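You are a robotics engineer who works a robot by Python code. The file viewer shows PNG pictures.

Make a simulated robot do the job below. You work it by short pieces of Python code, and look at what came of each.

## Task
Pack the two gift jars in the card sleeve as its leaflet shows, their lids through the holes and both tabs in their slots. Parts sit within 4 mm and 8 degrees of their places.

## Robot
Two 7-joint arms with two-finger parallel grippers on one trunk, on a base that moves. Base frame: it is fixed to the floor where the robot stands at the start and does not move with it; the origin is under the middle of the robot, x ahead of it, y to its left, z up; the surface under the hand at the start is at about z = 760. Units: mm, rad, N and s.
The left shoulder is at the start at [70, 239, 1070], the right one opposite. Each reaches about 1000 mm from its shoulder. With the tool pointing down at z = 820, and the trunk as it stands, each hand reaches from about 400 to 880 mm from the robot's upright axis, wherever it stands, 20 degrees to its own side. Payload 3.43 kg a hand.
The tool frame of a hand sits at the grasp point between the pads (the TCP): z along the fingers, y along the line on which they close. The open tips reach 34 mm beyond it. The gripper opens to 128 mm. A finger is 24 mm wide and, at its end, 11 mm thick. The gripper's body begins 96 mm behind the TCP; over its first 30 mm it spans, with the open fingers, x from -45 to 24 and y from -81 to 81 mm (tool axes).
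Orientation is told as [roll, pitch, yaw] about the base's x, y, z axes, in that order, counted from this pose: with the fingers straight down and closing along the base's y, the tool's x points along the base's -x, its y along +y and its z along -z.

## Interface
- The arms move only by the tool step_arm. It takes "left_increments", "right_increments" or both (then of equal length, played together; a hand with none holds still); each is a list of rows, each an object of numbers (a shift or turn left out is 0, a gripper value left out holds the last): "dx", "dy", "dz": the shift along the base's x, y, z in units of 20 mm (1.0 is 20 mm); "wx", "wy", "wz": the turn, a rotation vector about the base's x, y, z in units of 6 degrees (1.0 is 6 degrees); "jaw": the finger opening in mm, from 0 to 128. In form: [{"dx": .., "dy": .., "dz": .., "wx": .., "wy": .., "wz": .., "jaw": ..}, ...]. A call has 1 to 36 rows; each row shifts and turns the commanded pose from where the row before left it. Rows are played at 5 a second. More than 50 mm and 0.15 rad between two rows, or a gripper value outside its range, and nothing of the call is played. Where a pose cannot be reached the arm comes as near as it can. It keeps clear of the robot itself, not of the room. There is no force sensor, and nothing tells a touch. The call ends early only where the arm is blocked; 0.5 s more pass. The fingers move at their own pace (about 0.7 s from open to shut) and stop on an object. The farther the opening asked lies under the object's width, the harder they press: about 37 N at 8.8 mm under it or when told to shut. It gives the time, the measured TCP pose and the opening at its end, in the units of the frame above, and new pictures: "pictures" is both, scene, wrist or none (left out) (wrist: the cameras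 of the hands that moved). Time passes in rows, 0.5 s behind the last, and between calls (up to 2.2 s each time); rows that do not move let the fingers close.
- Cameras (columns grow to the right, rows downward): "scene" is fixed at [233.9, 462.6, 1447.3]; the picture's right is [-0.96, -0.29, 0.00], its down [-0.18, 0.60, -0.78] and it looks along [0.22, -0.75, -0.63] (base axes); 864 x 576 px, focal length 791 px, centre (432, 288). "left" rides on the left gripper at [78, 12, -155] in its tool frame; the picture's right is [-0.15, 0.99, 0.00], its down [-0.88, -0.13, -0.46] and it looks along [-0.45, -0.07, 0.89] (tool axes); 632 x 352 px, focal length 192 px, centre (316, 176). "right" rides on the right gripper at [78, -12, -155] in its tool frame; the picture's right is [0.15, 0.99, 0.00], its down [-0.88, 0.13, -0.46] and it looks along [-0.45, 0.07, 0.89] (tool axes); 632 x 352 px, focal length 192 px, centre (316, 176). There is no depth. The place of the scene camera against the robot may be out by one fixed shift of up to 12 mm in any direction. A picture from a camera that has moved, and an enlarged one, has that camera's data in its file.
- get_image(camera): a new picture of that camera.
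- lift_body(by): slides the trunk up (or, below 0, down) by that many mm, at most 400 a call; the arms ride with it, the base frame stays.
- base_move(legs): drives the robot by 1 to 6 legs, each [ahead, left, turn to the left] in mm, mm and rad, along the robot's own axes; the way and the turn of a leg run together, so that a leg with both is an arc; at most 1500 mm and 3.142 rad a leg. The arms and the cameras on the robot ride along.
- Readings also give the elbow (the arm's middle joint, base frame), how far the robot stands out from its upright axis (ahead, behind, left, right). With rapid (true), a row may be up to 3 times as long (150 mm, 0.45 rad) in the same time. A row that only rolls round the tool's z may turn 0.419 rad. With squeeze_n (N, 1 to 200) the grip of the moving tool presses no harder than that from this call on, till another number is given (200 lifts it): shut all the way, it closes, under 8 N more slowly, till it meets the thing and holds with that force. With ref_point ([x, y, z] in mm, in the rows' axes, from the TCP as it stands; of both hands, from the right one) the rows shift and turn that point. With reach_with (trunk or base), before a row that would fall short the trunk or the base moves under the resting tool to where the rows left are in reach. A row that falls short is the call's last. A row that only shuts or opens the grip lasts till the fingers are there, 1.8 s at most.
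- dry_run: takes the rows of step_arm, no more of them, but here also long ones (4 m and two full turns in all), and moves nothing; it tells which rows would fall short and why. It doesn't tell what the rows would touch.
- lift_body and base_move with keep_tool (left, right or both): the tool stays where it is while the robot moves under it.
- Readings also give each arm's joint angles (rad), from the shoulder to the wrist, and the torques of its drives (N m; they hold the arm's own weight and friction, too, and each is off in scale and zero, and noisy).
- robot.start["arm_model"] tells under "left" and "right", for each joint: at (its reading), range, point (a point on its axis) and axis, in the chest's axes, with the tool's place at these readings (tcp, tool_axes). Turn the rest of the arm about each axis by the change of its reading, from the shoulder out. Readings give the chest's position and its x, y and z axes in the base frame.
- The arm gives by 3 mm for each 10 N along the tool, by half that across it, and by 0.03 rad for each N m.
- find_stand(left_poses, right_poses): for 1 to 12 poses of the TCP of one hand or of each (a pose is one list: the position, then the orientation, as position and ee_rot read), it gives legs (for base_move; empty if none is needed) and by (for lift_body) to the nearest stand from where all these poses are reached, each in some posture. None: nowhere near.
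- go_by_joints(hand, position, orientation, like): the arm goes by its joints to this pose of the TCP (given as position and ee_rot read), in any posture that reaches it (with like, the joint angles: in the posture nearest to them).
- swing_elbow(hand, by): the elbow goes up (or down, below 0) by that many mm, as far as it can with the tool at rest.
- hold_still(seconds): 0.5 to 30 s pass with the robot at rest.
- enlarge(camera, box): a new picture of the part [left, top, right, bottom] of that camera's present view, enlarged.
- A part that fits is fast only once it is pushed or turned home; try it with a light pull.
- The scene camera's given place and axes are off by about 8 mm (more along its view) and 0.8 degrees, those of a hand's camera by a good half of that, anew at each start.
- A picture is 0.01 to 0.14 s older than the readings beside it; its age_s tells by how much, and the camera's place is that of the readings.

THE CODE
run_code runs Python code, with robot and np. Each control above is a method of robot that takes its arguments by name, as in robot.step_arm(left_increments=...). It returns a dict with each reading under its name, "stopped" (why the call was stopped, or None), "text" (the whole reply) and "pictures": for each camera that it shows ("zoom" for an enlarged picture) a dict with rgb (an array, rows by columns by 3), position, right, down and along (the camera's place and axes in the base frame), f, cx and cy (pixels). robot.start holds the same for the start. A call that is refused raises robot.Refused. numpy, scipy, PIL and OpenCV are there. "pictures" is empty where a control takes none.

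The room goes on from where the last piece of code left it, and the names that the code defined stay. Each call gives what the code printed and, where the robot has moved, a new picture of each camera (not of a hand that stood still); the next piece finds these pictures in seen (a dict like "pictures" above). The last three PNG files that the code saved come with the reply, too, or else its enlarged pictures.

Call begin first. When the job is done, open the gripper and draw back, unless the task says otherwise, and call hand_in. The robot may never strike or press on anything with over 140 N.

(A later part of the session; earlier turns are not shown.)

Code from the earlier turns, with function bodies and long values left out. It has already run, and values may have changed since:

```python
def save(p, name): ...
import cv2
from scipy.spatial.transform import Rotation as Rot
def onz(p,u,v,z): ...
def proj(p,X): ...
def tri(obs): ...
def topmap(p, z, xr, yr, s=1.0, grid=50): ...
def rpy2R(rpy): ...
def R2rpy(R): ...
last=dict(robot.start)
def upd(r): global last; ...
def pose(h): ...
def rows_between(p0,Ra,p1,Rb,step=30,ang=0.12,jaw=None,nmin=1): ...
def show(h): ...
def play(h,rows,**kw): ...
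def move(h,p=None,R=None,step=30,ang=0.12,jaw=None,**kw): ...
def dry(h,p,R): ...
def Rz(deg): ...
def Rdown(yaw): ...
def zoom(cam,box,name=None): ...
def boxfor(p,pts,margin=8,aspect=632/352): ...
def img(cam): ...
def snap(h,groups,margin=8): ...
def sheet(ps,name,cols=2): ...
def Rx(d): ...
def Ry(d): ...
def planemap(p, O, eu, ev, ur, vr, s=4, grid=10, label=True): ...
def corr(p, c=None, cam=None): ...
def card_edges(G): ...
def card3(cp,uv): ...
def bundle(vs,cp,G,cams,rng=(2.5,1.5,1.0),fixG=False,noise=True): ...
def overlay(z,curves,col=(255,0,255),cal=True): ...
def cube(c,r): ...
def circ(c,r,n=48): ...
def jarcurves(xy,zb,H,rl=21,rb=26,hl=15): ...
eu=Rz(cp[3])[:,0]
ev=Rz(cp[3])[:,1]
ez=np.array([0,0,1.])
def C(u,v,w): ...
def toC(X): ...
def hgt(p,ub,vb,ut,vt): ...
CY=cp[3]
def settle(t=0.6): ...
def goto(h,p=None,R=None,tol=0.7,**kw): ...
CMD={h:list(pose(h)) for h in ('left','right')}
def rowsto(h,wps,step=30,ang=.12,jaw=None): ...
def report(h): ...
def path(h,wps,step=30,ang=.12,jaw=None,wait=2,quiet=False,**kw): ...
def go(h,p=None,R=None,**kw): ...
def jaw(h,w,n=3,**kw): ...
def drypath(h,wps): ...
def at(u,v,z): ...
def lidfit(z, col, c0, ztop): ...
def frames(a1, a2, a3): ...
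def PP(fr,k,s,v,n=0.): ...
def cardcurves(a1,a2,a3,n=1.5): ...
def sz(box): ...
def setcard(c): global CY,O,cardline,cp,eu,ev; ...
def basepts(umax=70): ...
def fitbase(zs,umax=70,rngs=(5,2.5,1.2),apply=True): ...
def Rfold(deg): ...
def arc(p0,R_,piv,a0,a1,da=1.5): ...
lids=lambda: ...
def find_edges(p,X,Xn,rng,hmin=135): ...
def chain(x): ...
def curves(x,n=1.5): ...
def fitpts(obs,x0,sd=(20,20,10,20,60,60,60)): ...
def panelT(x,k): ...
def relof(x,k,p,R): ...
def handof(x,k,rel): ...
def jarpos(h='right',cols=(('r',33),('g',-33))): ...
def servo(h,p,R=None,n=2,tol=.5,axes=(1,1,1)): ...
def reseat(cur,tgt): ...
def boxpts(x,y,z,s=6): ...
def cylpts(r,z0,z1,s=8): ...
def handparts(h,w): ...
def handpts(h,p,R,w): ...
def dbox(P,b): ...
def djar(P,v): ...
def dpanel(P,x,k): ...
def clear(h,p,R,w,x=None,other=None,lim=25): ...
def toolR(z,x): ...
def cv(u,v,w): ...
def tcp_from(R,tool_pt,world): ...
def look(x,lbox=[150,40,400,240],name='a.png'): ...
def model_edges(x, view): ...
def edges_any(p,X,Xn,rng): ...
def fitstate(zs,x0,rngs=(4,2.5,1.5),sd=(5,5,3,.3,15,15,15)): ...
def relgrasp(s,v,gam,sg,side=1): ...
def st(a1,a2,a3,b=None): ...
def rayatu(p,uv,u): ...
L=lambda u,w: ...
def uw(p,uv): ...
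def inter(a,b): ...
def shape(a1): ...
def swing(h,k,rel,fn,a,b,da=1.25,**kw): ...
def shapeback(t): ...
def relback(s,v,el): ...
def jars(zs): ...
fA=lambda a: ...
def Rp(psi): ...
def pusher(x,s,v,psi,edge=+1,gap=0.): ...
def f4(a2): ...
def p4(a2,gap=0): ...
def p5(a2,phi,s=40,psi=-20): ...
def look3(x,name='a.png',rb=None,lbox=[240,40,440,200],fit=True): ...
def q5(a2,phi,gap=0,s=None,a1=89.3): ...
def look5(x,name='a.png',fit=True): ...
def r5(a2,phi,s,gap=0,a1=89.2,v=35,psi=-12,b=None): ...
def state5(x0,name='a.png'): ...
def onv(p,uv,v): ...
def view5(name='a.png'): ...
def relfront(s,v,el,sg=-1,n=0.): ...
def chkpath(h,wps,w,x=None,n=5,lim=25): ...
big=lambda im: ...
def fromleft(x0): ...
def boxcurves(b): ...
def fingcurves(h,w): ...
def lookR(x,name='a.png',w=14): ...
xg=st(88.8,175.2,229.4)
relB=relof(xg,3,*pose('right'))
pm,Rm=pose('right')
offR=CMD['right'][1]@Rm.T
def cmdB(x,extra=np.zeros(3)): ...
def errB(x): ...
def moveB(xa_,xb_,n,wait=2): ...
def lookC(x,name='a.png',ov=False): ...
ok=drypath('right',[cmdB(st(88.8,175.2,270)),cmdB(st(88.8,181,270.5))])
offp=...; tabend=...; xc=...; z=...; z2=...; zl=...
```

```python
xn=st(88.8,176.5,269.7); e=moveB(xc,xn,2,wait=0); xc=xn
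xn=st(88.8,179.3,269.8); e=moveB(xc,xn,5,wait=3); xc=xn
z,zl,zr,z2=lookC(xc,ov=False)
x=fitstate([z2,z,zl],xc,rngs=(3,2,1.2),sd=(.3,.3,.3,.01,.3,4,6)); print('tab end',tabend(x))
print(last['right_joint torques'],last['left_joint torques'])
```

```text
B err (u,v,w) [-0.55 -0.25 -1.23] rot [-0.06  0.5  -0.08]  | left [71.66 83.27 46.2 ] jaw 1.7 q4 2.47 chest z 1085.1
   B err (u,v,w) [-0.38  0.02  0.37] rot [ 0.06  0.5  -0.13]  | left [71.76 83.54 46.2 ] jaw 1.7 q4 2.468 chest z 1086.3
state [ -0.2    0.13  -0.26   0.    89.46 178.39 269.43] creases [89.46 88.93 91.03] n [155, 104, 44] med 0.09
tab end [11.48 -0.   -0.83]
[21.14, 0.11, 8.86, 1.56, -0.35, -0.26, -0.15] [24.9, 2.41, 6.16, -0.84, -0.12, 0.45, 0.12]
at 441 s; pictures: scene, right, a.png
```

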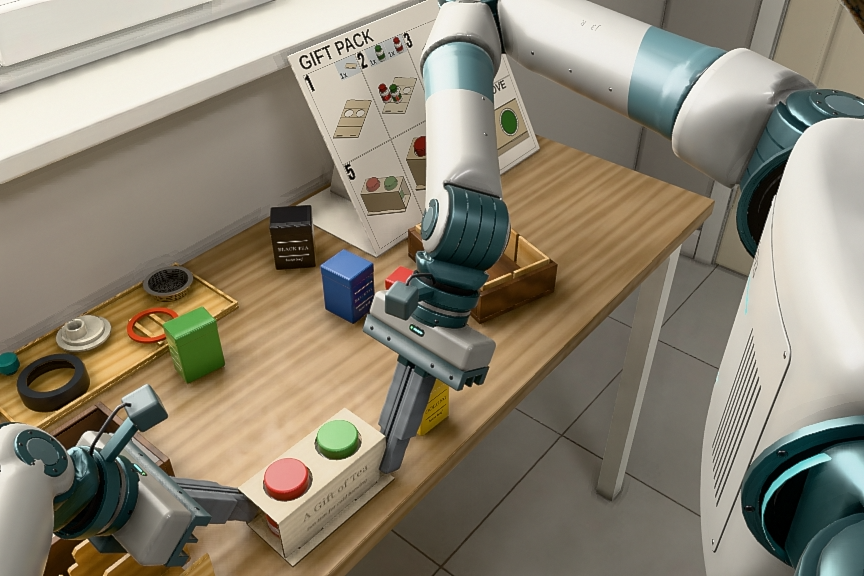

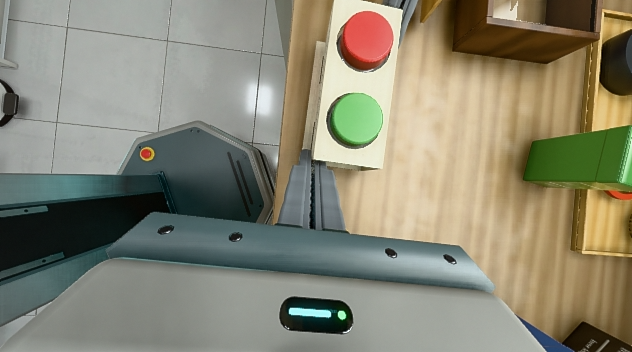

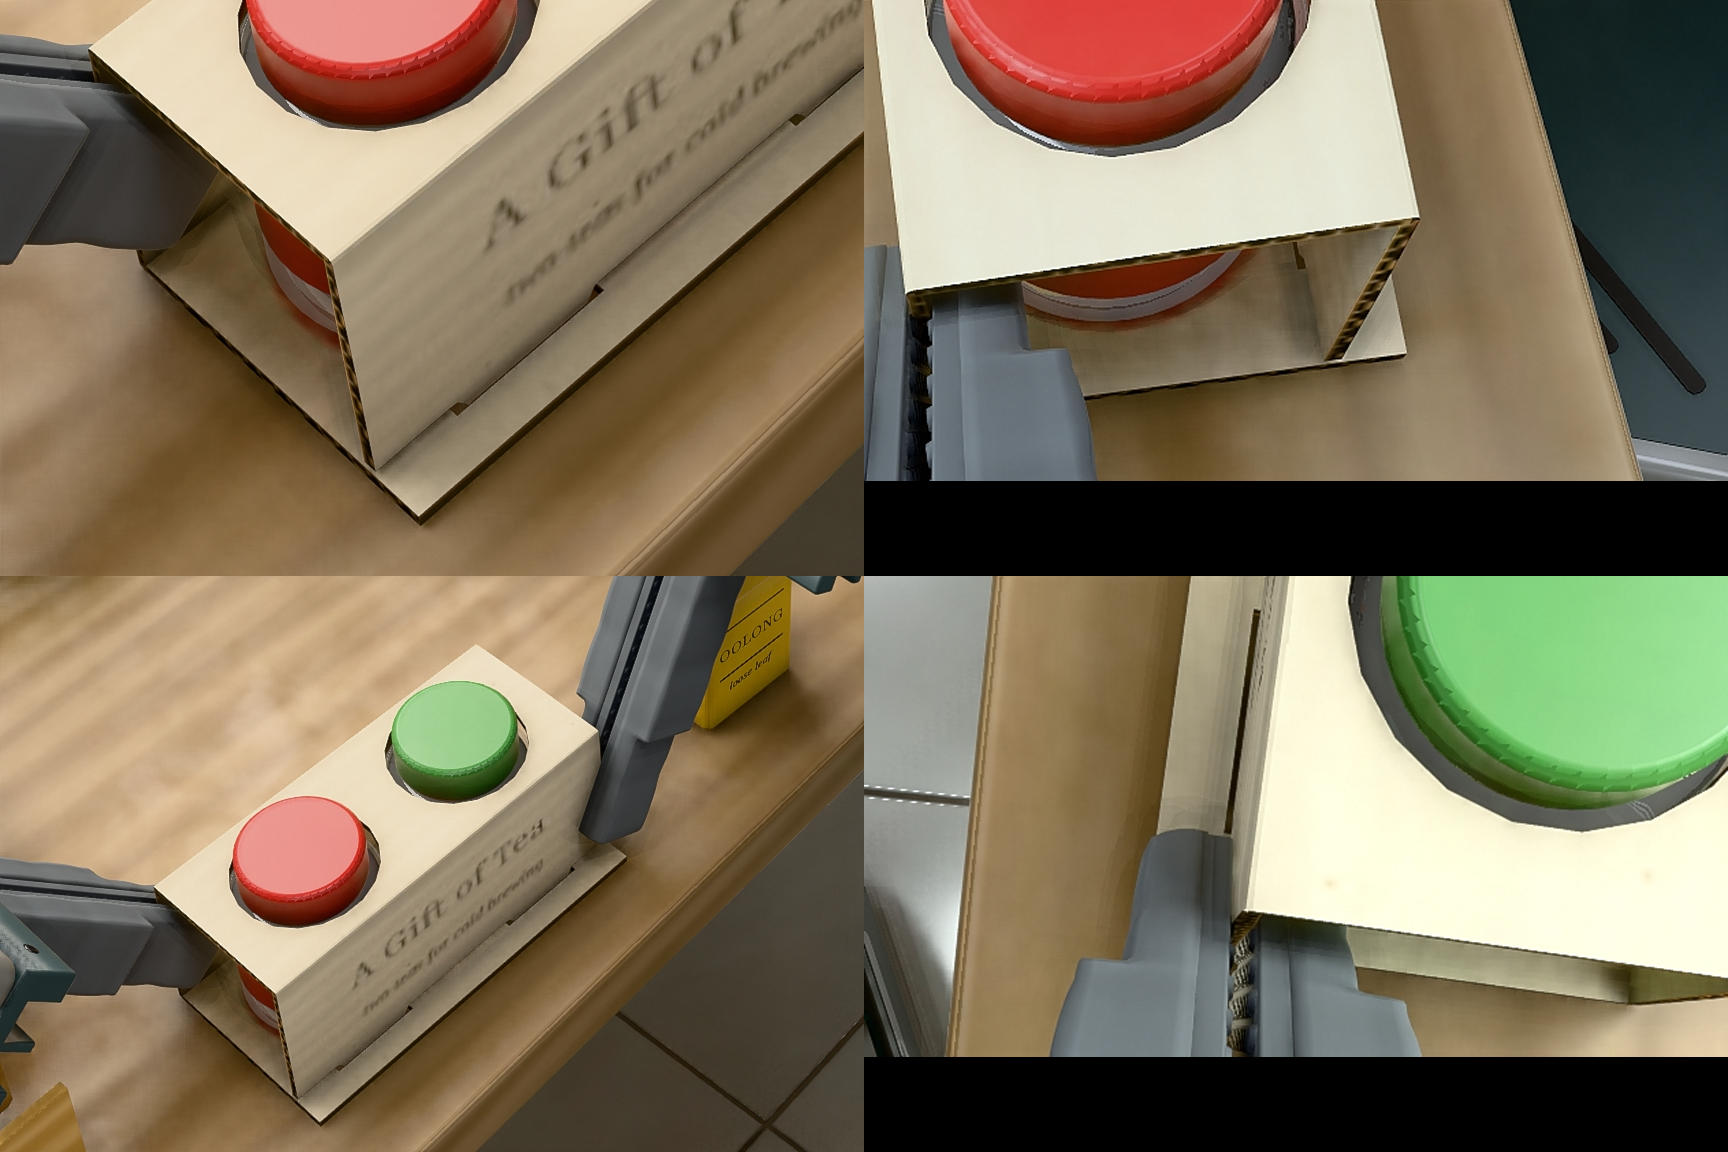

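```python
xn=st(88.8,182.3,269.8); e=moveB(xc,xn,5,wait=3); xc=xn
z,zl,zr,z2=lookC(xc,ov=False)
x=fitstate([z2,z,zl],st(89.4,180.4,269.6),rngs=(3,2,1.2),sd=(.3,.3,.3,.01,.3,4,6)); print('tab end',tabend(x))
print(last['right_joint torques'],last['left_joint torques'])
```

```text
B err (u,v,w) [-0.05  0.63  3.09] rot [ 0.23 -0.01 -0.1 ]  | left [71.4  83.81 46.3 ] jaw 1.7 q4 2.471 chest z 1086.4
state [  0.08   0.23  -0.14  -0.    89.86 179.54 270.1 ] creases [89.86 89.68 90.57] n [158, 104, 62] med 0.07
tab end [11.75  0.   -2.02]
[18.34, -0.09, 5.61, 2.96, 0.94, 0.08, -0.16] [24.27, 1.98, 5.95, -0.7, -0.12, 0.3, 0.14]
at 443 s; pictures: scene, a.png
```

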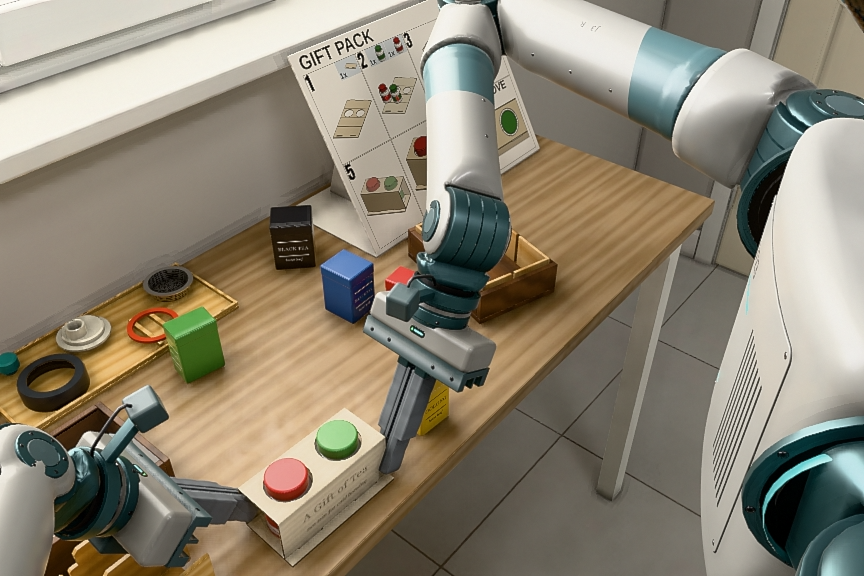

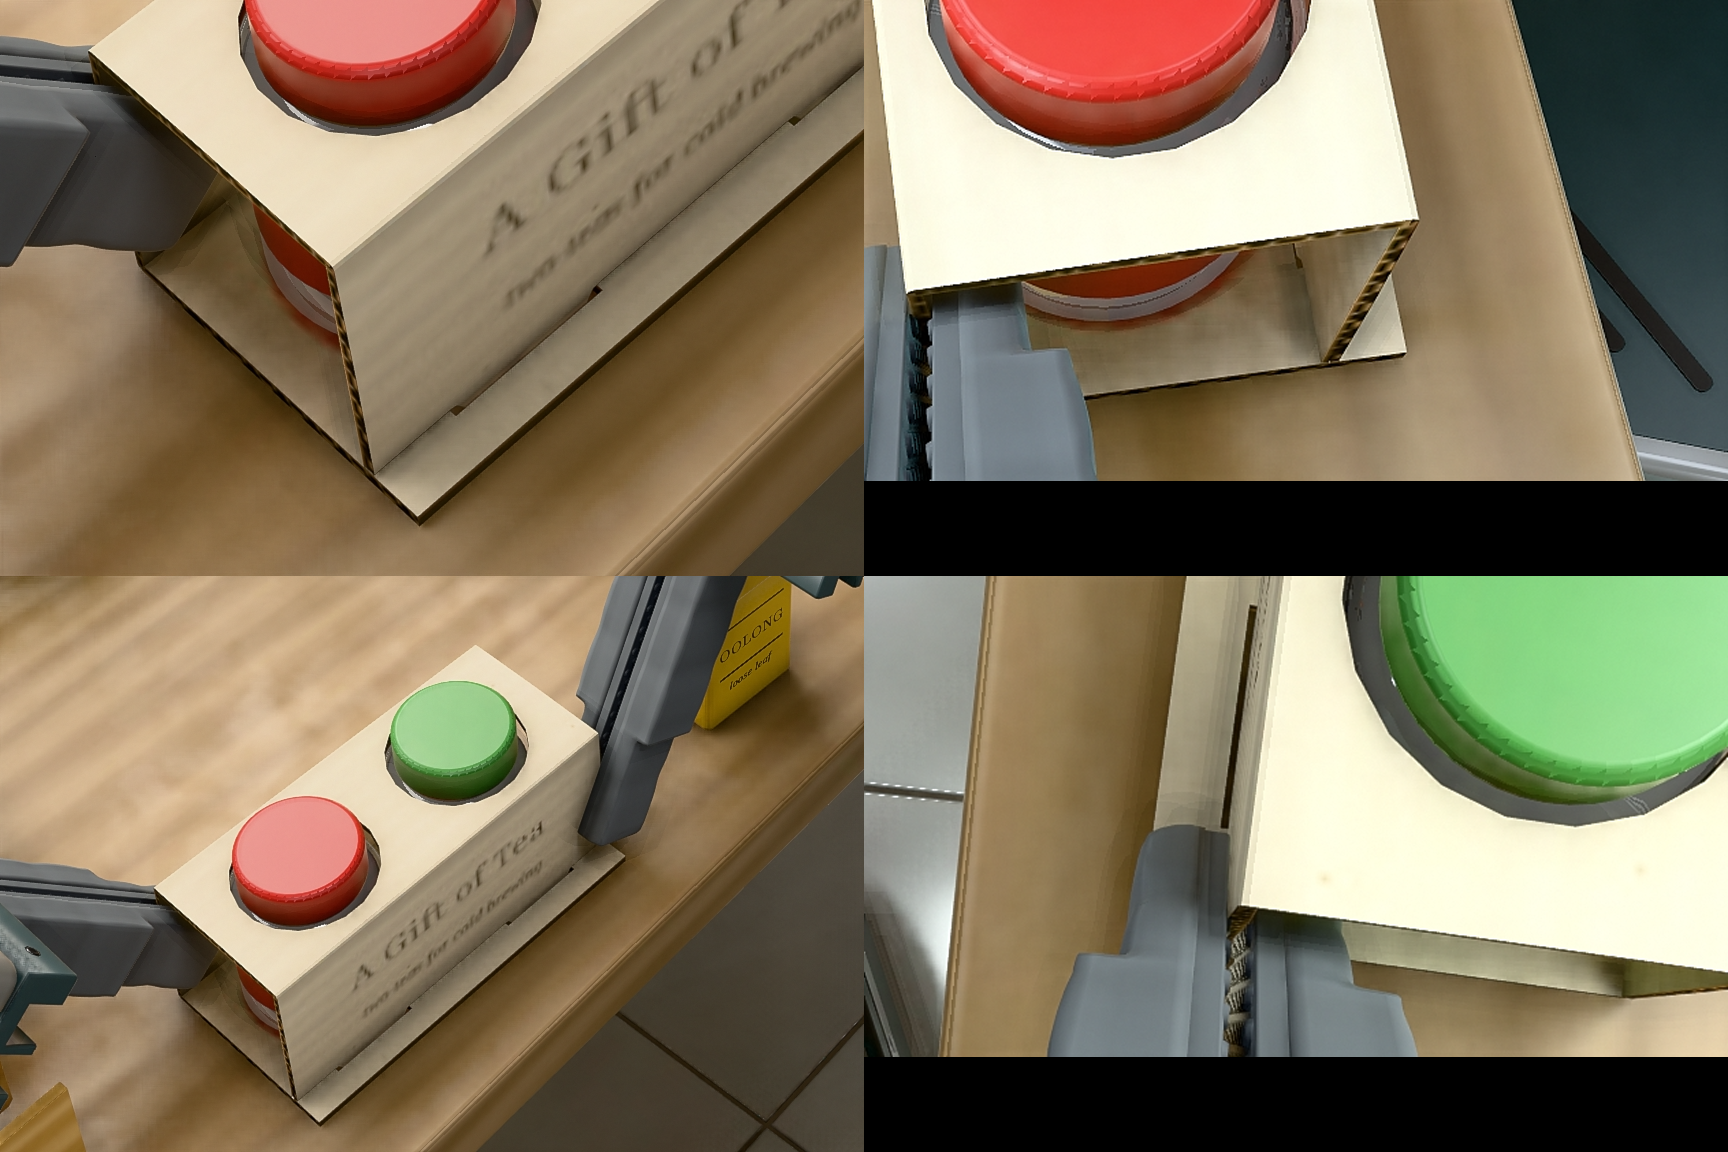

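```python
def strip():
    z=sz([265,520,345,573]); zl=zoom('left',[360,135,392,170]); zl['hand']='left'
    return cv2.resize(z['rgb'],(576,384),interpolation=cv2.INTER_AREA),cv2.resize(zl['rgb'],(576,321),interpolation=cv2.INTER_CUBIC)
ims=[]
def rec(tag):
    a,b=strip(); a=a.copy(); cv2.putText(a,tag,(8,28),0,.9,(255,0,255),2); ims.append((a,b))
    print(tag,'w',toC(pose('right')[0])[2],'cmd w',toC(CMD['right'][0]-offp)[2],'tq',last['right_joint torques'])
rec('10N')
xn=st(88.8,184.3,269.8); e=moveB(xc,xn,3,wait=4); xc=xn; rec('push')
xn=st(88.8,179.5,269.8); e=moveB(xc,xn,5,wait=3); xc=xn; rec('neutral')
sheet([i[0] for i in ims]+[i[1] for i in ims],'a.png',cols=3)
```

```text
10N w 41.30000000000007 cmd w 38.21076299533365 tq [18.34, -0.09, 5.61, 2.96, 0.94, 0.08, -0.16]
   B err (u,v,w) [-0.76  0.24  5.16] rot [ 0.23  0.09 -0.05]  | left [71.63 83.81 46.3 ] jaw 1.7 q4 2.468 chest z 1086.4
push w 41.30000000000007 cmd w 36.13737040485444 tq [19.0, -0.83, 5.2, 1.46, 1.08, 0.52, -0.1]
   B err (u,v,w) [ 1.25  0.79 -0.72] rot [ 0.11  0.4  -0.07]  | left [71.85 83.8  46.2 ] jaw 1.7 q4 2.468 chest z 1086.3
neutral w 40.40000000000009 cmd w 41.117833513174446 tq [21.58, -0.48, 9.4, 2.41, -0.15, -0.25, -0.13]
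at 446 s; pictures: scene, a.png
```

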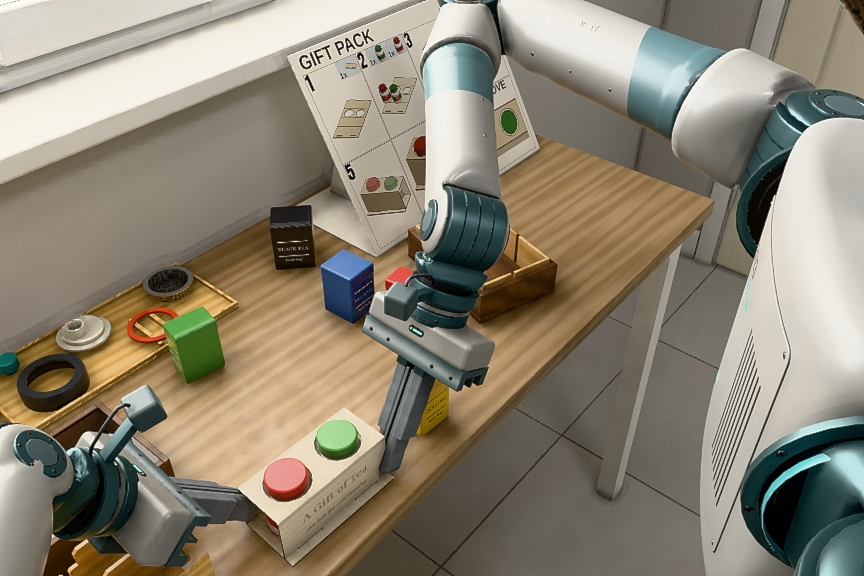

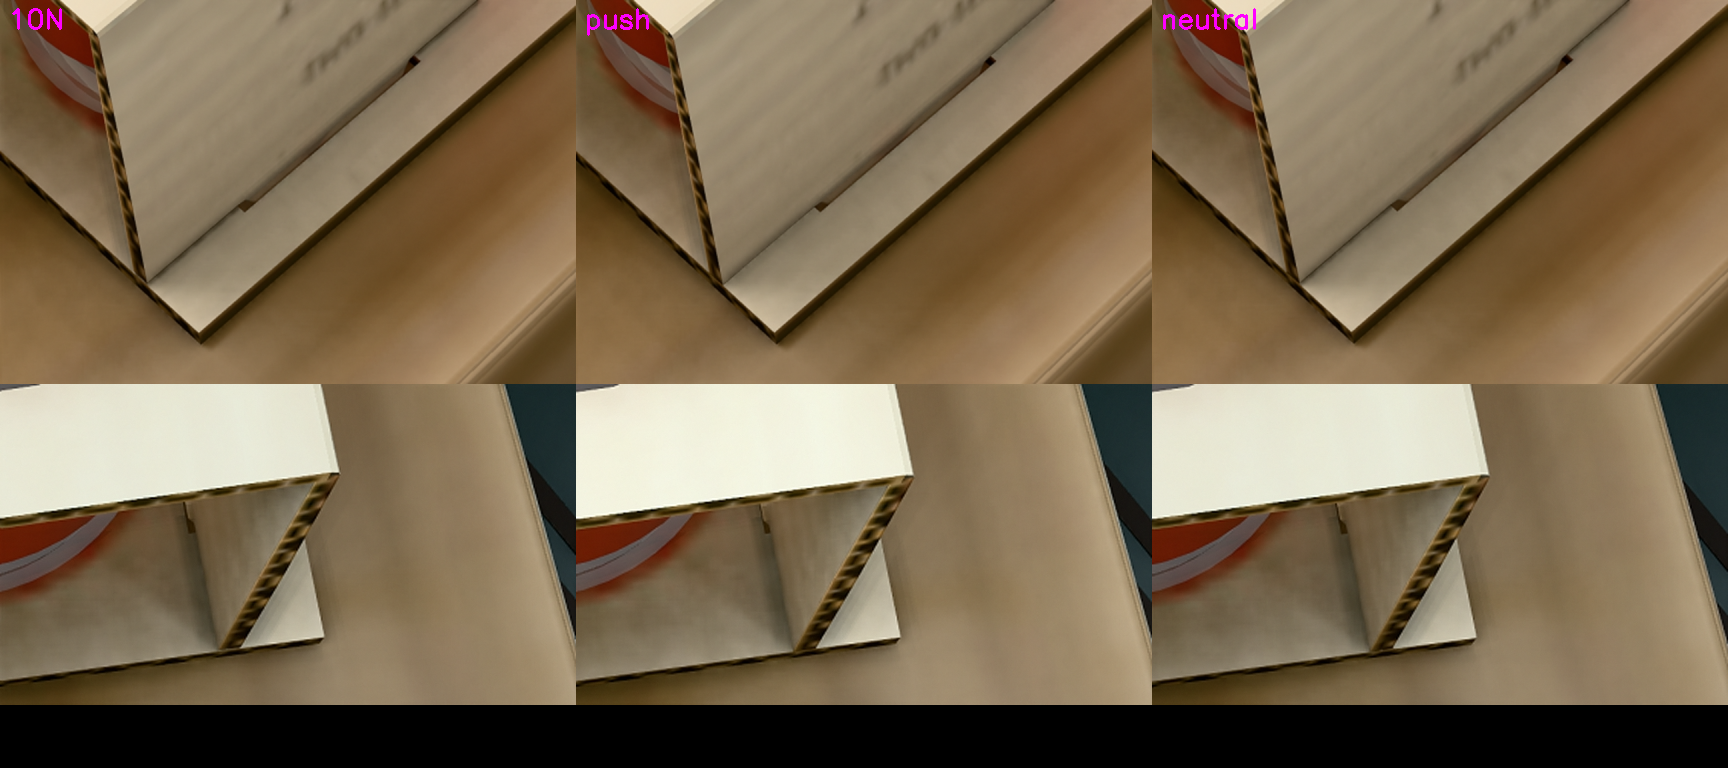

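```python
ims=[]; rec('neutral')
xn=st(88.8,177.6,269.8); e=moveB(xc,xn,4,wait=3); xc=xn; rec('pull2')
sheet([i[0] for i in ims]+[i[1] for i in ims],'a.png',cols=2)
zz2=sz([300,430,420,530]); save(zz2,'b.png')
```

```text
neutral w 40.40000000000009 cmd w 41.117833513174446 tq [21.58, -0.48, 9.4, 2.41, -0.15, -0.25, -0.13]
   B err (u,v,w) [-0.52 -0.25 -2.19] rot [-0.23  0.6  -0.02]  | left [70.86 83.33 46.  ] jaw 1.7 q4 2.468 chest z 1086.3
pull2 w 40.90000000000009 cmd w 43.090206047906804 tq [22.35, -0.67, 10.4, 3.12, 0.05, -0.28, -0.2]
at 447 s; pictures: scene, a.png, b.png
```

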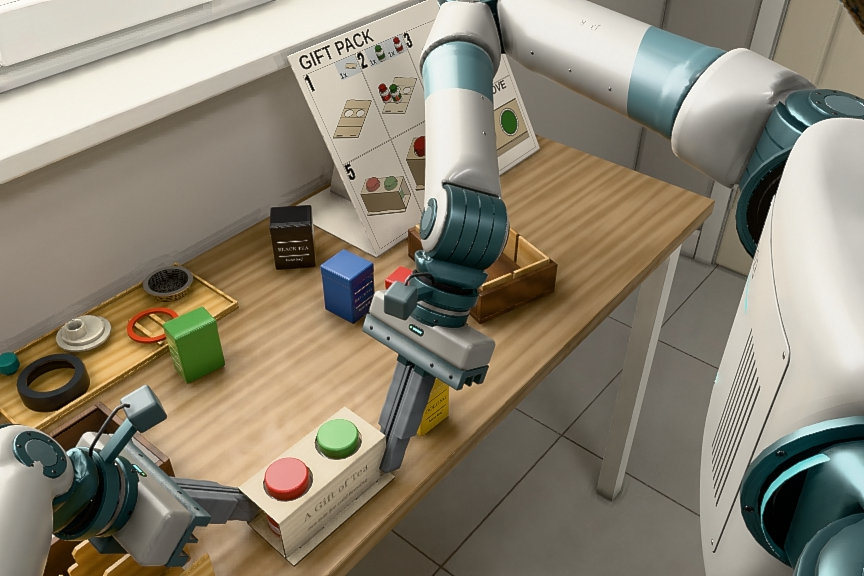

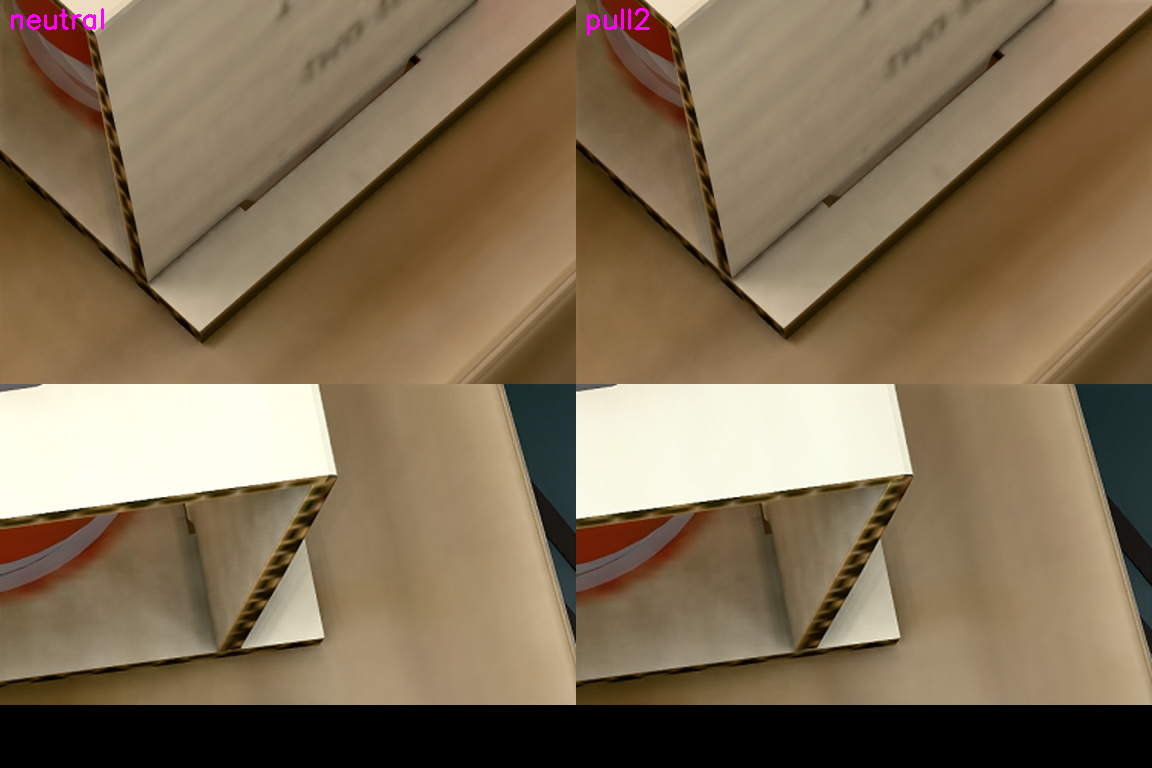

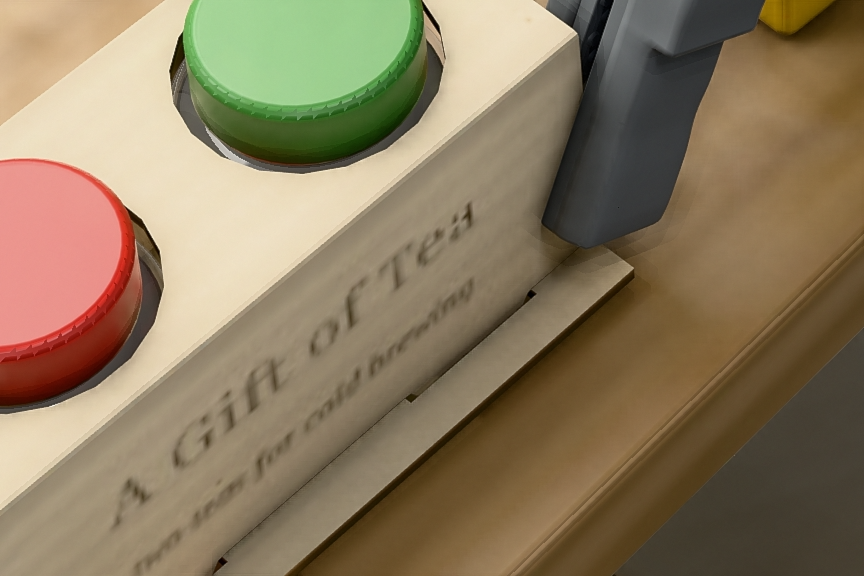

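```python
xn=st(88.8,181.0,269.8); e=moveB(xc,xn,4,wait=3); xc=xn
p,R=CMD['right']
for nm,w in (('axis45',[(p-45*R[:,2],R)]),('v20',[(p-20*ev,R)]),('mix',[(p-10*R[:,2]-14*ev,R)]),('mix+tilt',[(p-10*R[:,2]-14*ev,R),(p-10*R[:,2]-14*ev+70*ez+10*eu,Rot.from_rotvec(np.radians(20)*ev).as_matrix()@R)])):
    print(nm,end=': '); drypath('right',w)
xf=st(89.6,180.2,270)
pm,Rm=pose('right')
for d in (0,10,20,30,45): print(d,clear('right',pm-d*Rm[:,2],Rm,7,xf,lim=14))
print('mix',clear('right',pm-10*Rm[:,2]-14*ev,Rm,7,xf,lim=14))
```

```text
B err (u,v,w) [-1.26  0.7   0.44] rot [ 0.17  0.4  -0.07]  | left [70.81 83.42 46.  ] jaw 1.7 q4 2.47 chest z 1086.4
axis45: 1 every row is in reach
v20: 1 every row is in reach
mix: 1 every row is in reach
mix+tilt: 2 every row is in reach
0 fing/p3:0 fing/Gjar:2 fing/p2:3 fing/p0:7 fing/table:7
10 fing/p3:1 fing/p2:4 fing/Gjar:6
20 fing/p3:1 fing/p2:5 fing/Gjar:10
30 fing/p3:1 fing/p2:5 fing/Gjar:14
45 fing/p2:6 fing/p3:6
mix fing/yellow:4 fing/p3:4
at 449 s; pictures: scene
```

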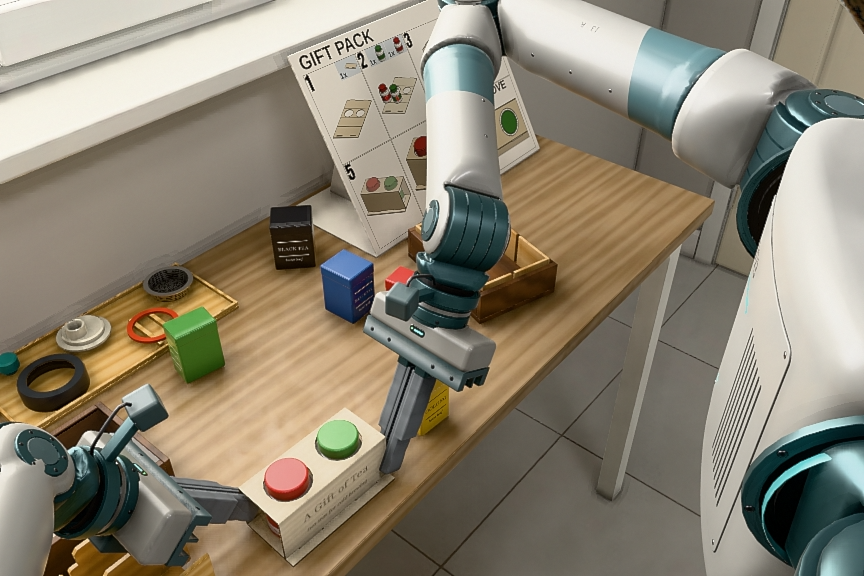

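```python
jaw('right',7,4); settle(0.5)
p,R=CMD['right']
go('right',p-12*R[:,2]-3*ev,step=2.5,wait=2); report('left')
z,zl,zr,z2=lookC(xc,ov=False)
```

```text
right at [423.5 -47.9 801.9] card [ 11.79 -82.24  38.6 ] meas-cmd(card) [ 2.98 -1.42 -0.96] rot [-0.31  0.04 -0.04] jaw 7.5 q [ 1.7   0.61 -1.99  2.47 -2.17  0.96  0.92]
right at [421.  -55.8 813.5] card [ 12.94 -90.45  50.2 ] meas-cmd(card) [ 4.09 -1.17 -0.05] rot [-0.21 -0.01 -0.04] jaw 7.5 q [ 1.76  0.63 -1.99  2.49 -2.11  0.94  0.91]
left at [548.4  76.8 809.9] card [70.83 84.09 46.6 ] meas-cmd(card) [0.24 0.2  0.12] rot [-0.16  0.31 -0.06] jaw 1.8 q [ 1.51  0.69 -1.71  1.73  2.17 -1.05  1.93]
at 452 s; pictures: scene, right, a.png
```

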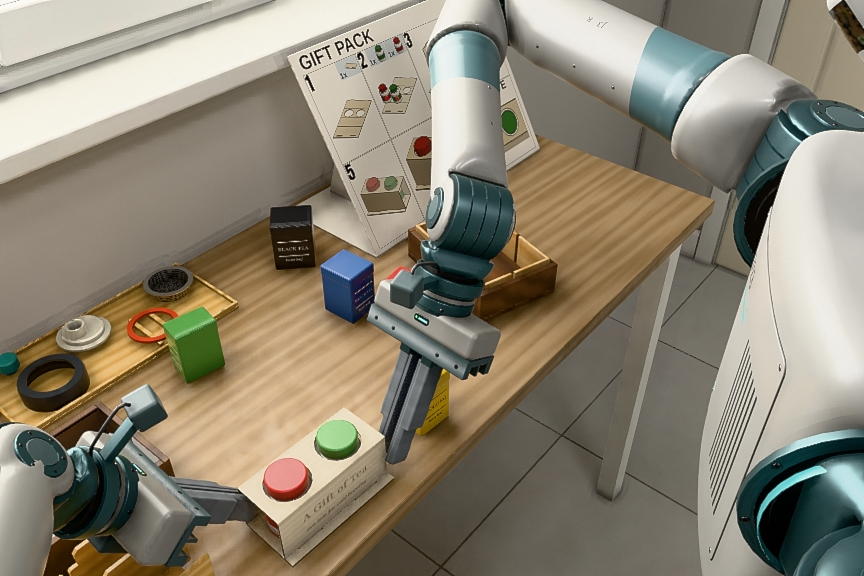

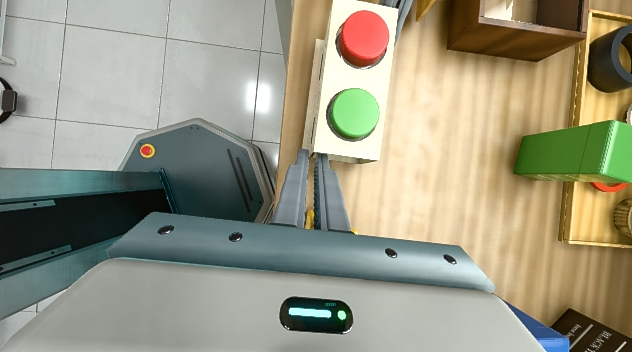

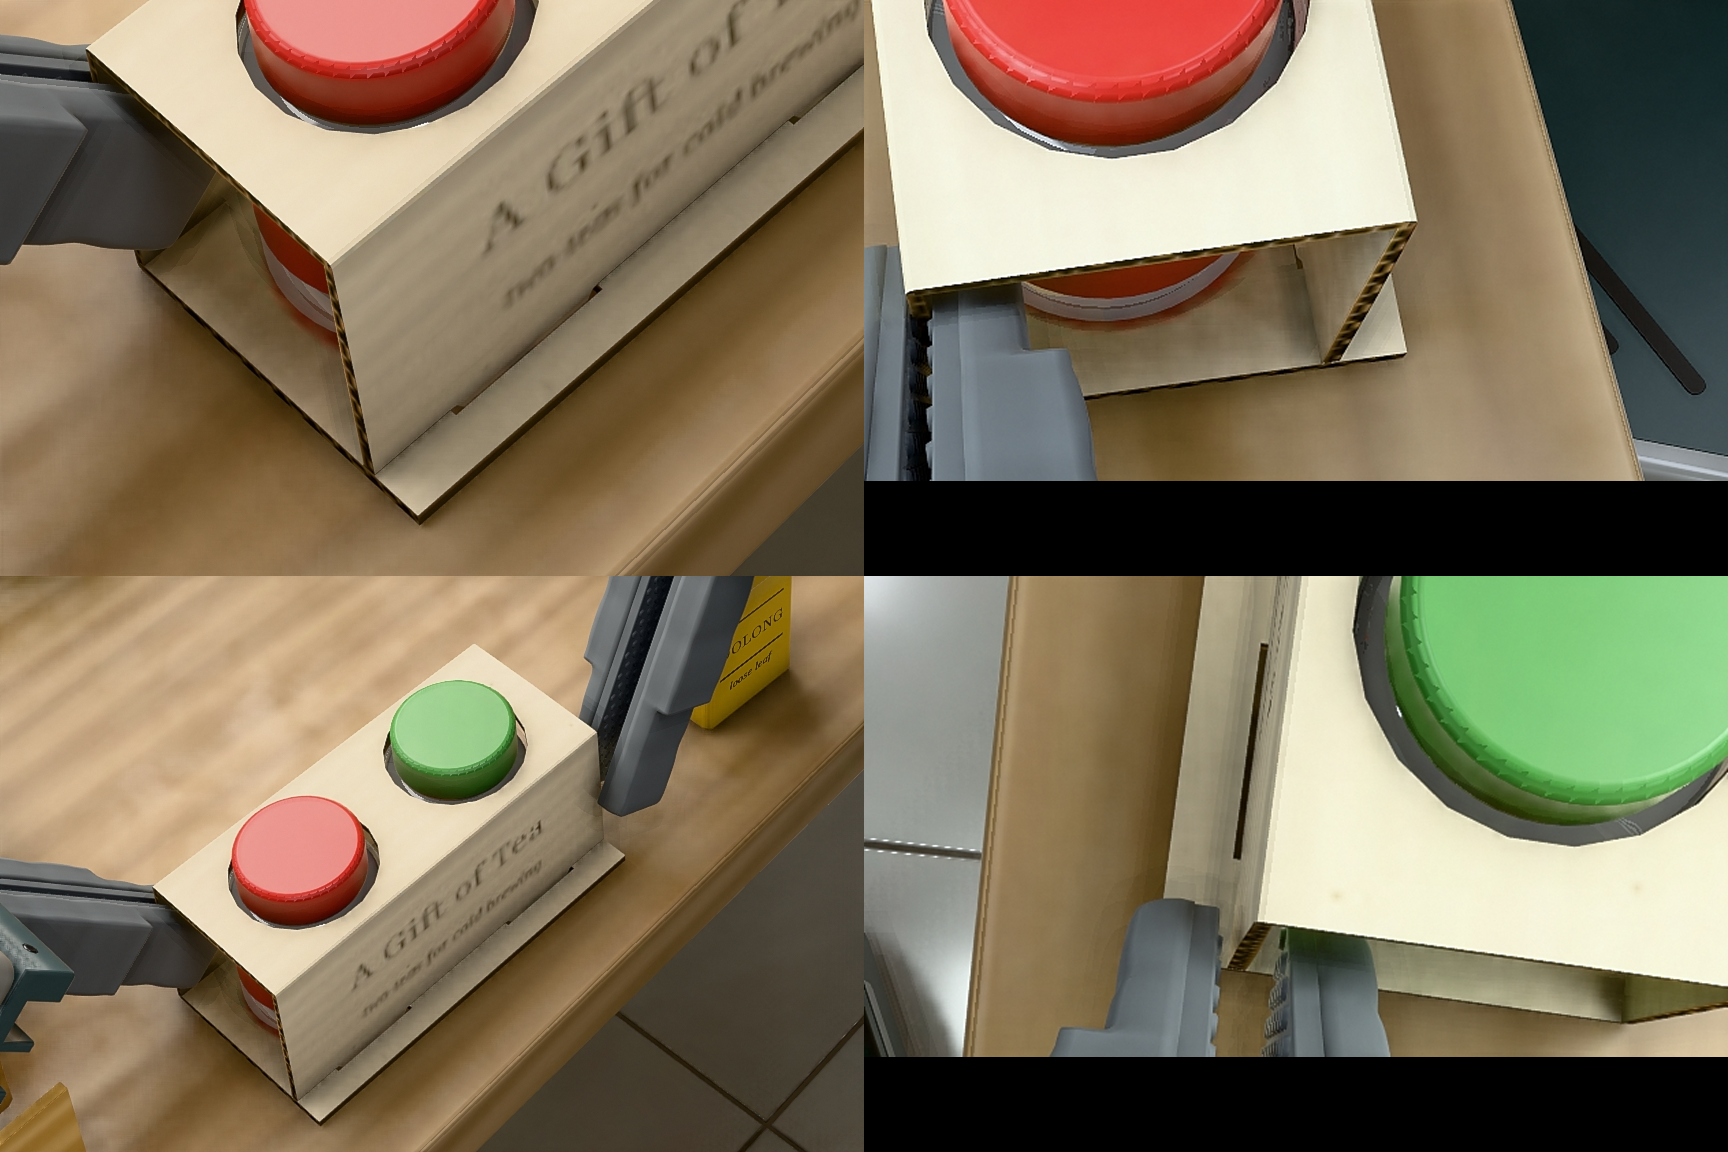

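```python
p,R=CMD['right']
Rt=Rot.from_rotvec(np.radians(28)*ev).as_matrix()@R
w1=(p-22*R[:,2],R); w2=(p-40*R[:,2]+12*ez+4*eu,Rot.from_rotvec(np.radians(8)*ev).as_matrix()@R); w3=(p-40*R[:,2]+70*ez+30*eu-15*ev,Rt)
wps=[w1,w2,w3]
chkpath('right',[(a-offp,b) for a,b in wps],7,xf,n=2,lim=16)
if drypath('right',wps):
    path('right',[w1],step=4,wait=0); path('right',[w2,w3],step=10,ang=.06); report('left')
```

```text
0.5 [ 10. -95.  60.] fing/p3:0 fing/p2:8 fing/yellow:14 fing/Gjar:14
  1.0 [  12. -101.   70.] fing/p3:5 fing/p2:8 fing/yellow:13
  0.5 [  14. -105.   84.] fing/p2:9 fing/p3:10 fing/yellow:15
  1.0 [  16. -109.   98.] 
  0.5 [  29. -116.  127.] 
  1.0 [  42. -124.  156.] 
3 every row is in reach
right at [416.3 -62.9 833.4] card [ 11.75 -98.88  70.1 ] meas-cmd(card) [2.83 0.38 0.24] rot [-0.21 -0.01 -0.04] jaw 7.5 q [ 1.81  0.66 -1.97  2.52 -2.05  0.94  0.89]
right at [431.9 -98.2 921.8] card [  41.03 -124.02  158.5 ] meas-cmd(card) [ 2.05 -1.59  2.61] rot [-0.11  0.04 -0.03] jaw 7.5 q [ 1.87  0.89 -1.84  2.23 -1.01  0.89  0.12]
left at [548.7  76.8 810. ] card [71.1  84.22 46.7 ] meas-cmd(card) [0.51 0.33 0.22] rot [-0.16  0.31 -0.06] jaw 1.8 q [ 1.51  0.7  -1.71  1.73  2.17 -1.05  1.94]
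at 457 s; pictures: scene, right
```

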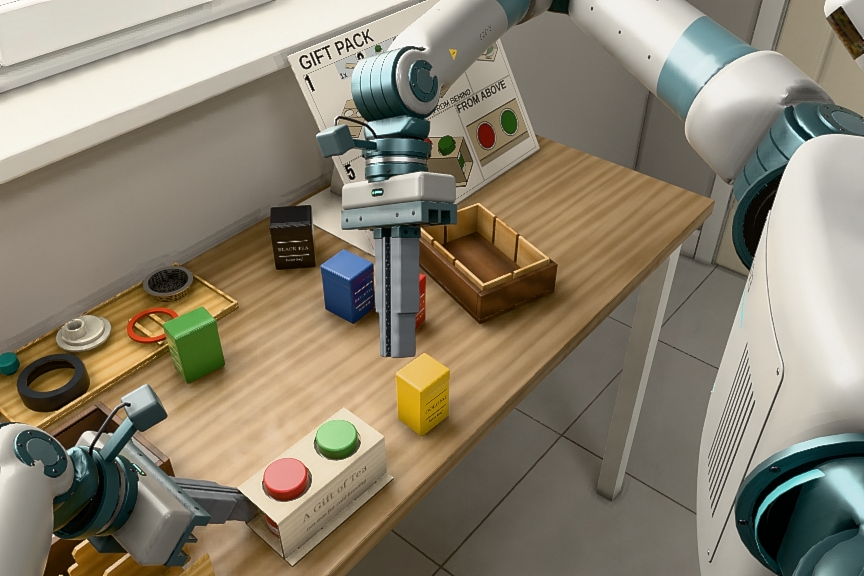

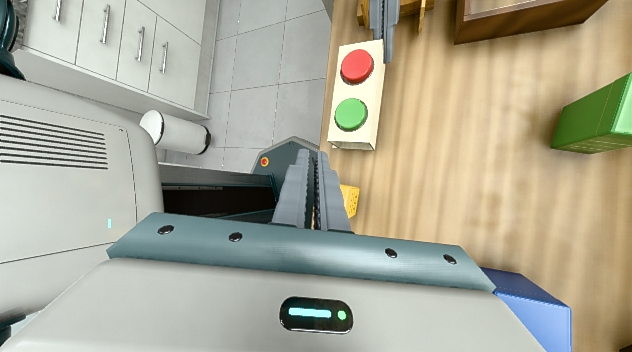

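```python
p,R=CMD['left']
wps=[(p+0.7*eu-12*R[:,2]+1.5*ev,R),(p+0.7*eu-50*R[:,2]+3*ev,R),(p-60*R[:,2]+60*ez,R)]
chkpath('left',wps,6,xf,n=2,lim=16)
ok=drypath('left',wps)
if ok:
    r=upd(robot.step_arm(left_increments=[{'jaw':5.5}]*4)); settle(.5); report('left')
    path('left',wps[:1],step=2.5,wait=2)
    z,zl,zr,z2=lookC(xf,ov=True)
    x=fitstate([z2,z],xf,rngs=(3,2,1.2),sd=(1,1,.5,.01,3,4,6)); print('tab end',tabend(x))
```

```text
0.5 [71. 89. 51.] fing/p1:1 fing/Rjar:3 fing/p2:4 fing/rack:13
  1.0 [71. 93. 56.] fing/p1:1 fing/p2:5 fing/Rjar:7 fing/rack:12
  0.5 [ 71. 106.  70.] fing/p1:5 fing/p2:5 fing/rack:11
  1.0 [ 71. 120.  84.] fing/rack:13
  0.5 [ 71. 121. 118.] 
  1.0 [ 71. 123. 152.] 
3 every row is in reach
left at [548.1  77.2 809. ] card [70.38 84.32 45.7 ] meas-cmd(card) [-0.21  0.43 -0.78] rot [-0.04 -0.12  0.01] jaw 5.2 q [ 1.52  0.7  -1.71  1.74  2.16 -1.05  1.94]
left at [553.3  87.1 818.6] card [70.81 95.5  55.3 ] meas-cmd(card) [-0.48  2.23 -0.23] rot [-0.04 -0.12  0.01] jaw 5.2 q [ 1.52  0.71 -1.7   1.73  2.18 -1.08  1.93]
state [  0.24   0.04  -0.08   0.    89.28 179.85 269.5 ] creases [89.28 90.57 89.65] n [170, 105] med 0.06
tab end [11.71  0.   -2.34]
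at 460 s; pictures: scene, left, a.png
```

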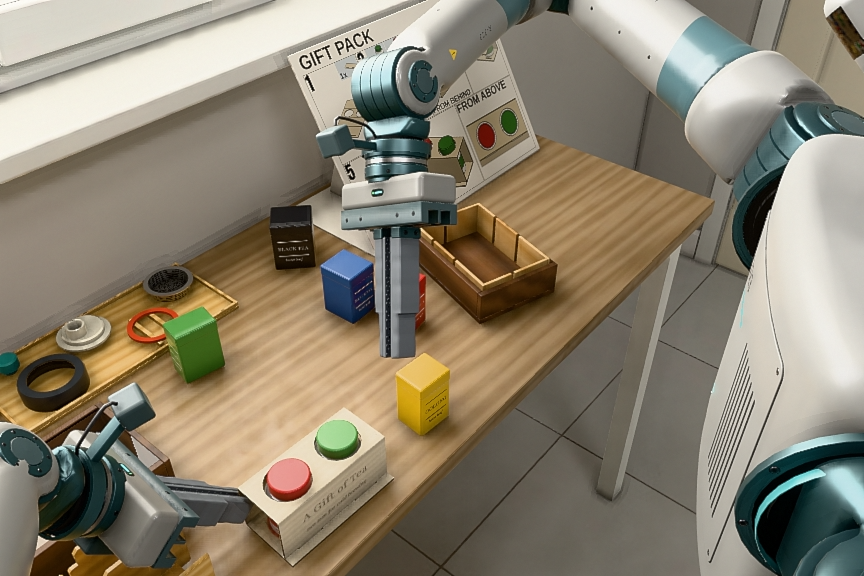

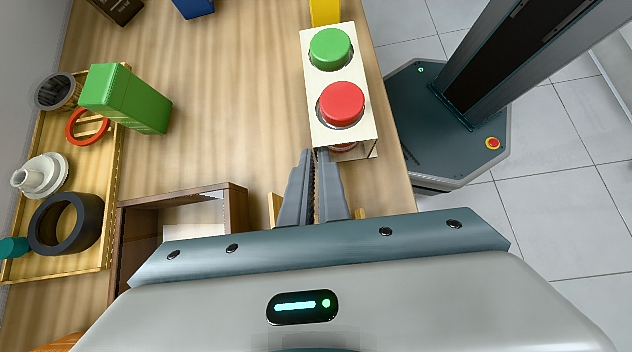

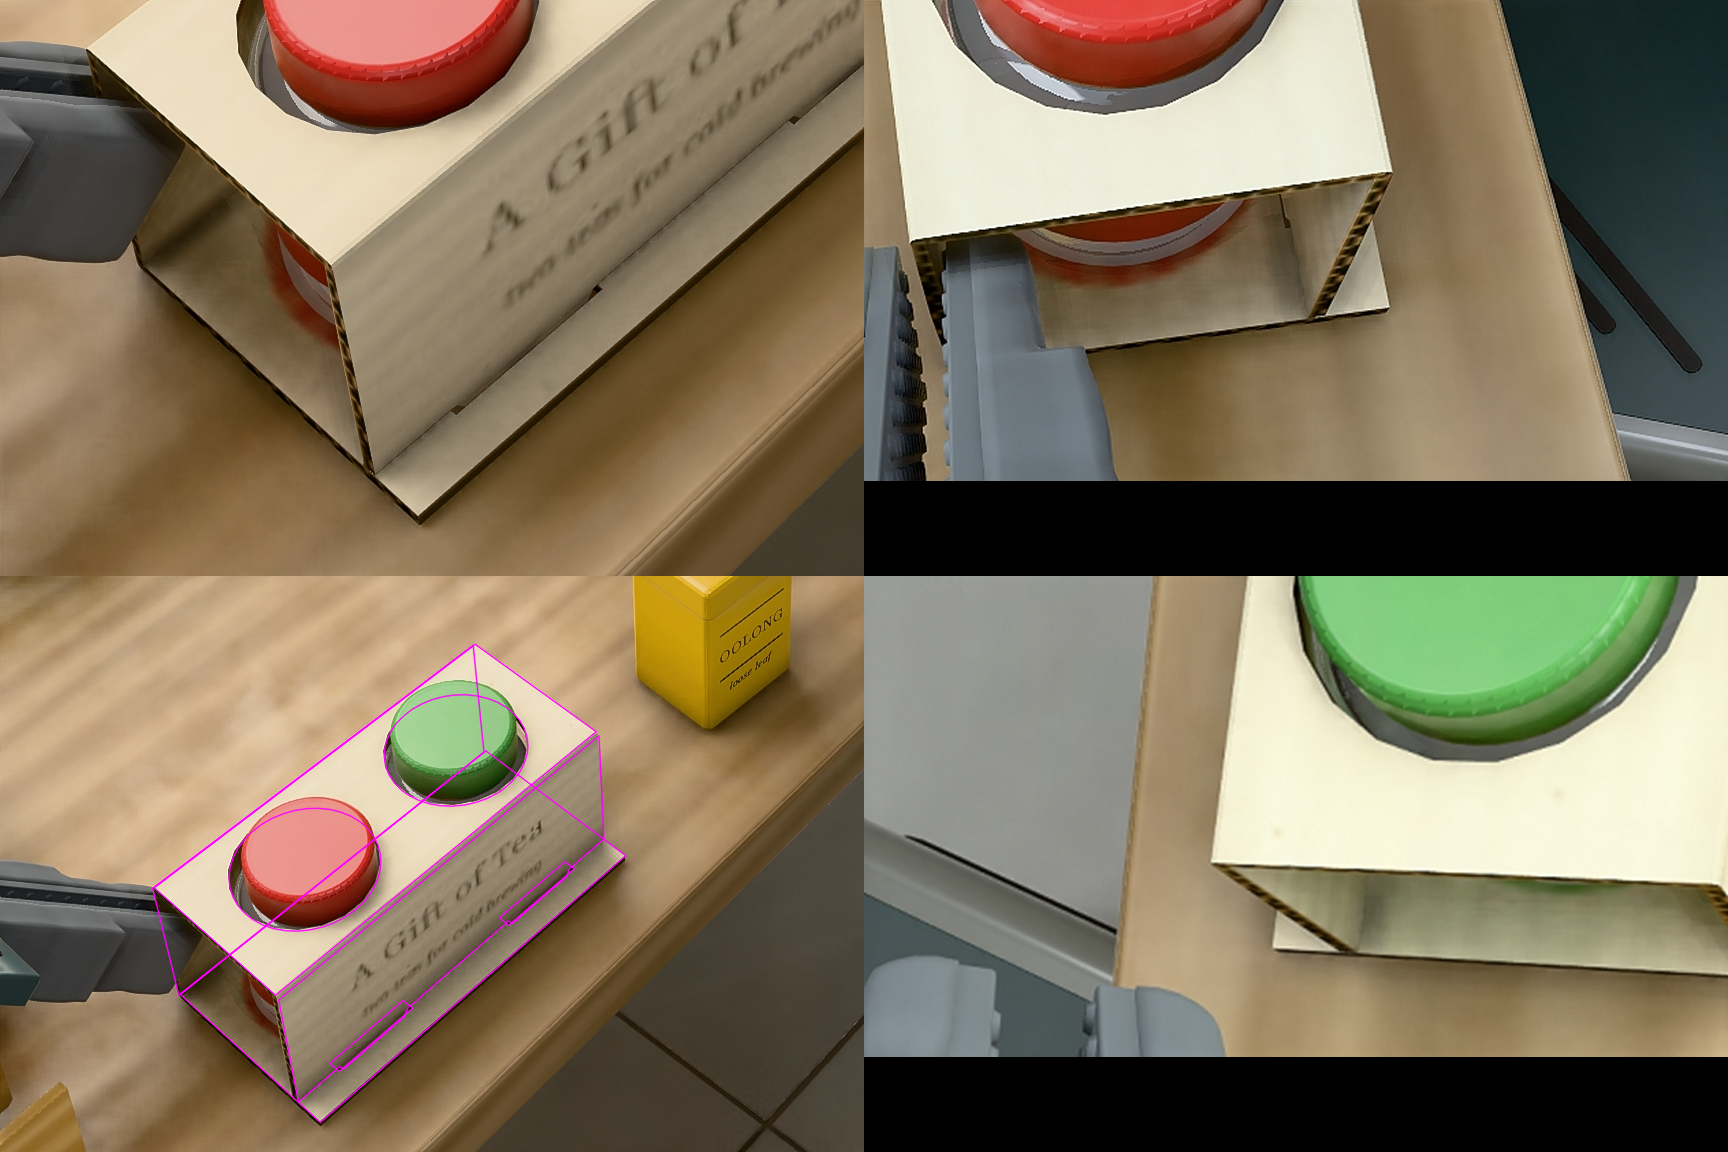

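```python
path('left',wps[1:2],step=5,wait=0); path('left',wps[2:],step=15,wait=3)
z=sz([220,390,420,576])
_,zz=snap('left',[np.array([C(u,v,w) for u in (-5,78) for v in (-75,75) for w in (0,70)])],2); zl=zz[0]
_,zz=snap('right',[np.array([C(u,v,w) for u in (-5,78) for v in (-75,75) for w in (0,70)])],2); zr=zz[0]
for q in (z,zl,zr):
    x=fitstate([q],xf,rngs=(3,2,1.2),sd=(2,2,1,.01,1,1,1)); hc=[toC(chain(x)(2,29.75,v,0.))[:2] for v in (33,-33)]; print('   holes',hc); jars([q])
big=lambda im:cv2.resize(im,(864,481),interpolation=cv2.INTER_CUBIC)
sheet([z,overlay(z,lids()),big(zl['rgb']),big(zr['rgb'])],'a.png')
```

```text
left at [564.8 109.9 845.3] card [ 71.38 121.03  82.  ] meas-cmd(card) [ 0.08  1.31 -2.19] rot [-0.04 -0.12  0.01] jaw 5.2 q [ 1.56  0.74 -1.67  1.7   2.22 -1.16  1.9 ]
left at [564.1 112.5 916.4] card [ 69.63 123.07 153.1 ] meas-cmd(card) [-0.98 -0.21  1.36] rot [-0.04 -0.12  0.01] jaw 5.2 q [ 1.67  0.75 -1.64  1.7   2.29 -1.23  1.96]
state [  0.22   0.05  -0.1    0.    89.3  179.85 269.5 ] creases [89.3  90.55 89.65] n [168] med 0.07
   holes [array([42.23, 32.98]), array([ 42.12, -33.02])]
r [39.67 32.16] 20.86 0.06 | g [ 42.16 -33.08] 20.79 0.08 | 
state [  2.79   0.64  -0.27  -0.    91.36 180.13 269.28] creases [91.36 88.78 89.15] n [123] med 0.14
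   holes [array([42.84, 33.45]), array([ 42.53, -32.55])]
r [40.88 33.14] 20.84 0.07 | g [ 43.3  -32.21] 20.67 0.1 | 
state [ -0.11   1.41  -0.16  -0.    89.59 181.75 270.41] creases [89.59 92.16 88.66] n [153] med 0.19
   holes [array([41.65, 34.29]), array([ 41.46, -31.71])]
r [40.49 31.71] 20.78 0.1 | g [ 43.02 -33.08] 20.71 0.1 |
at 464 s; pictures: scene, left, a.png
```

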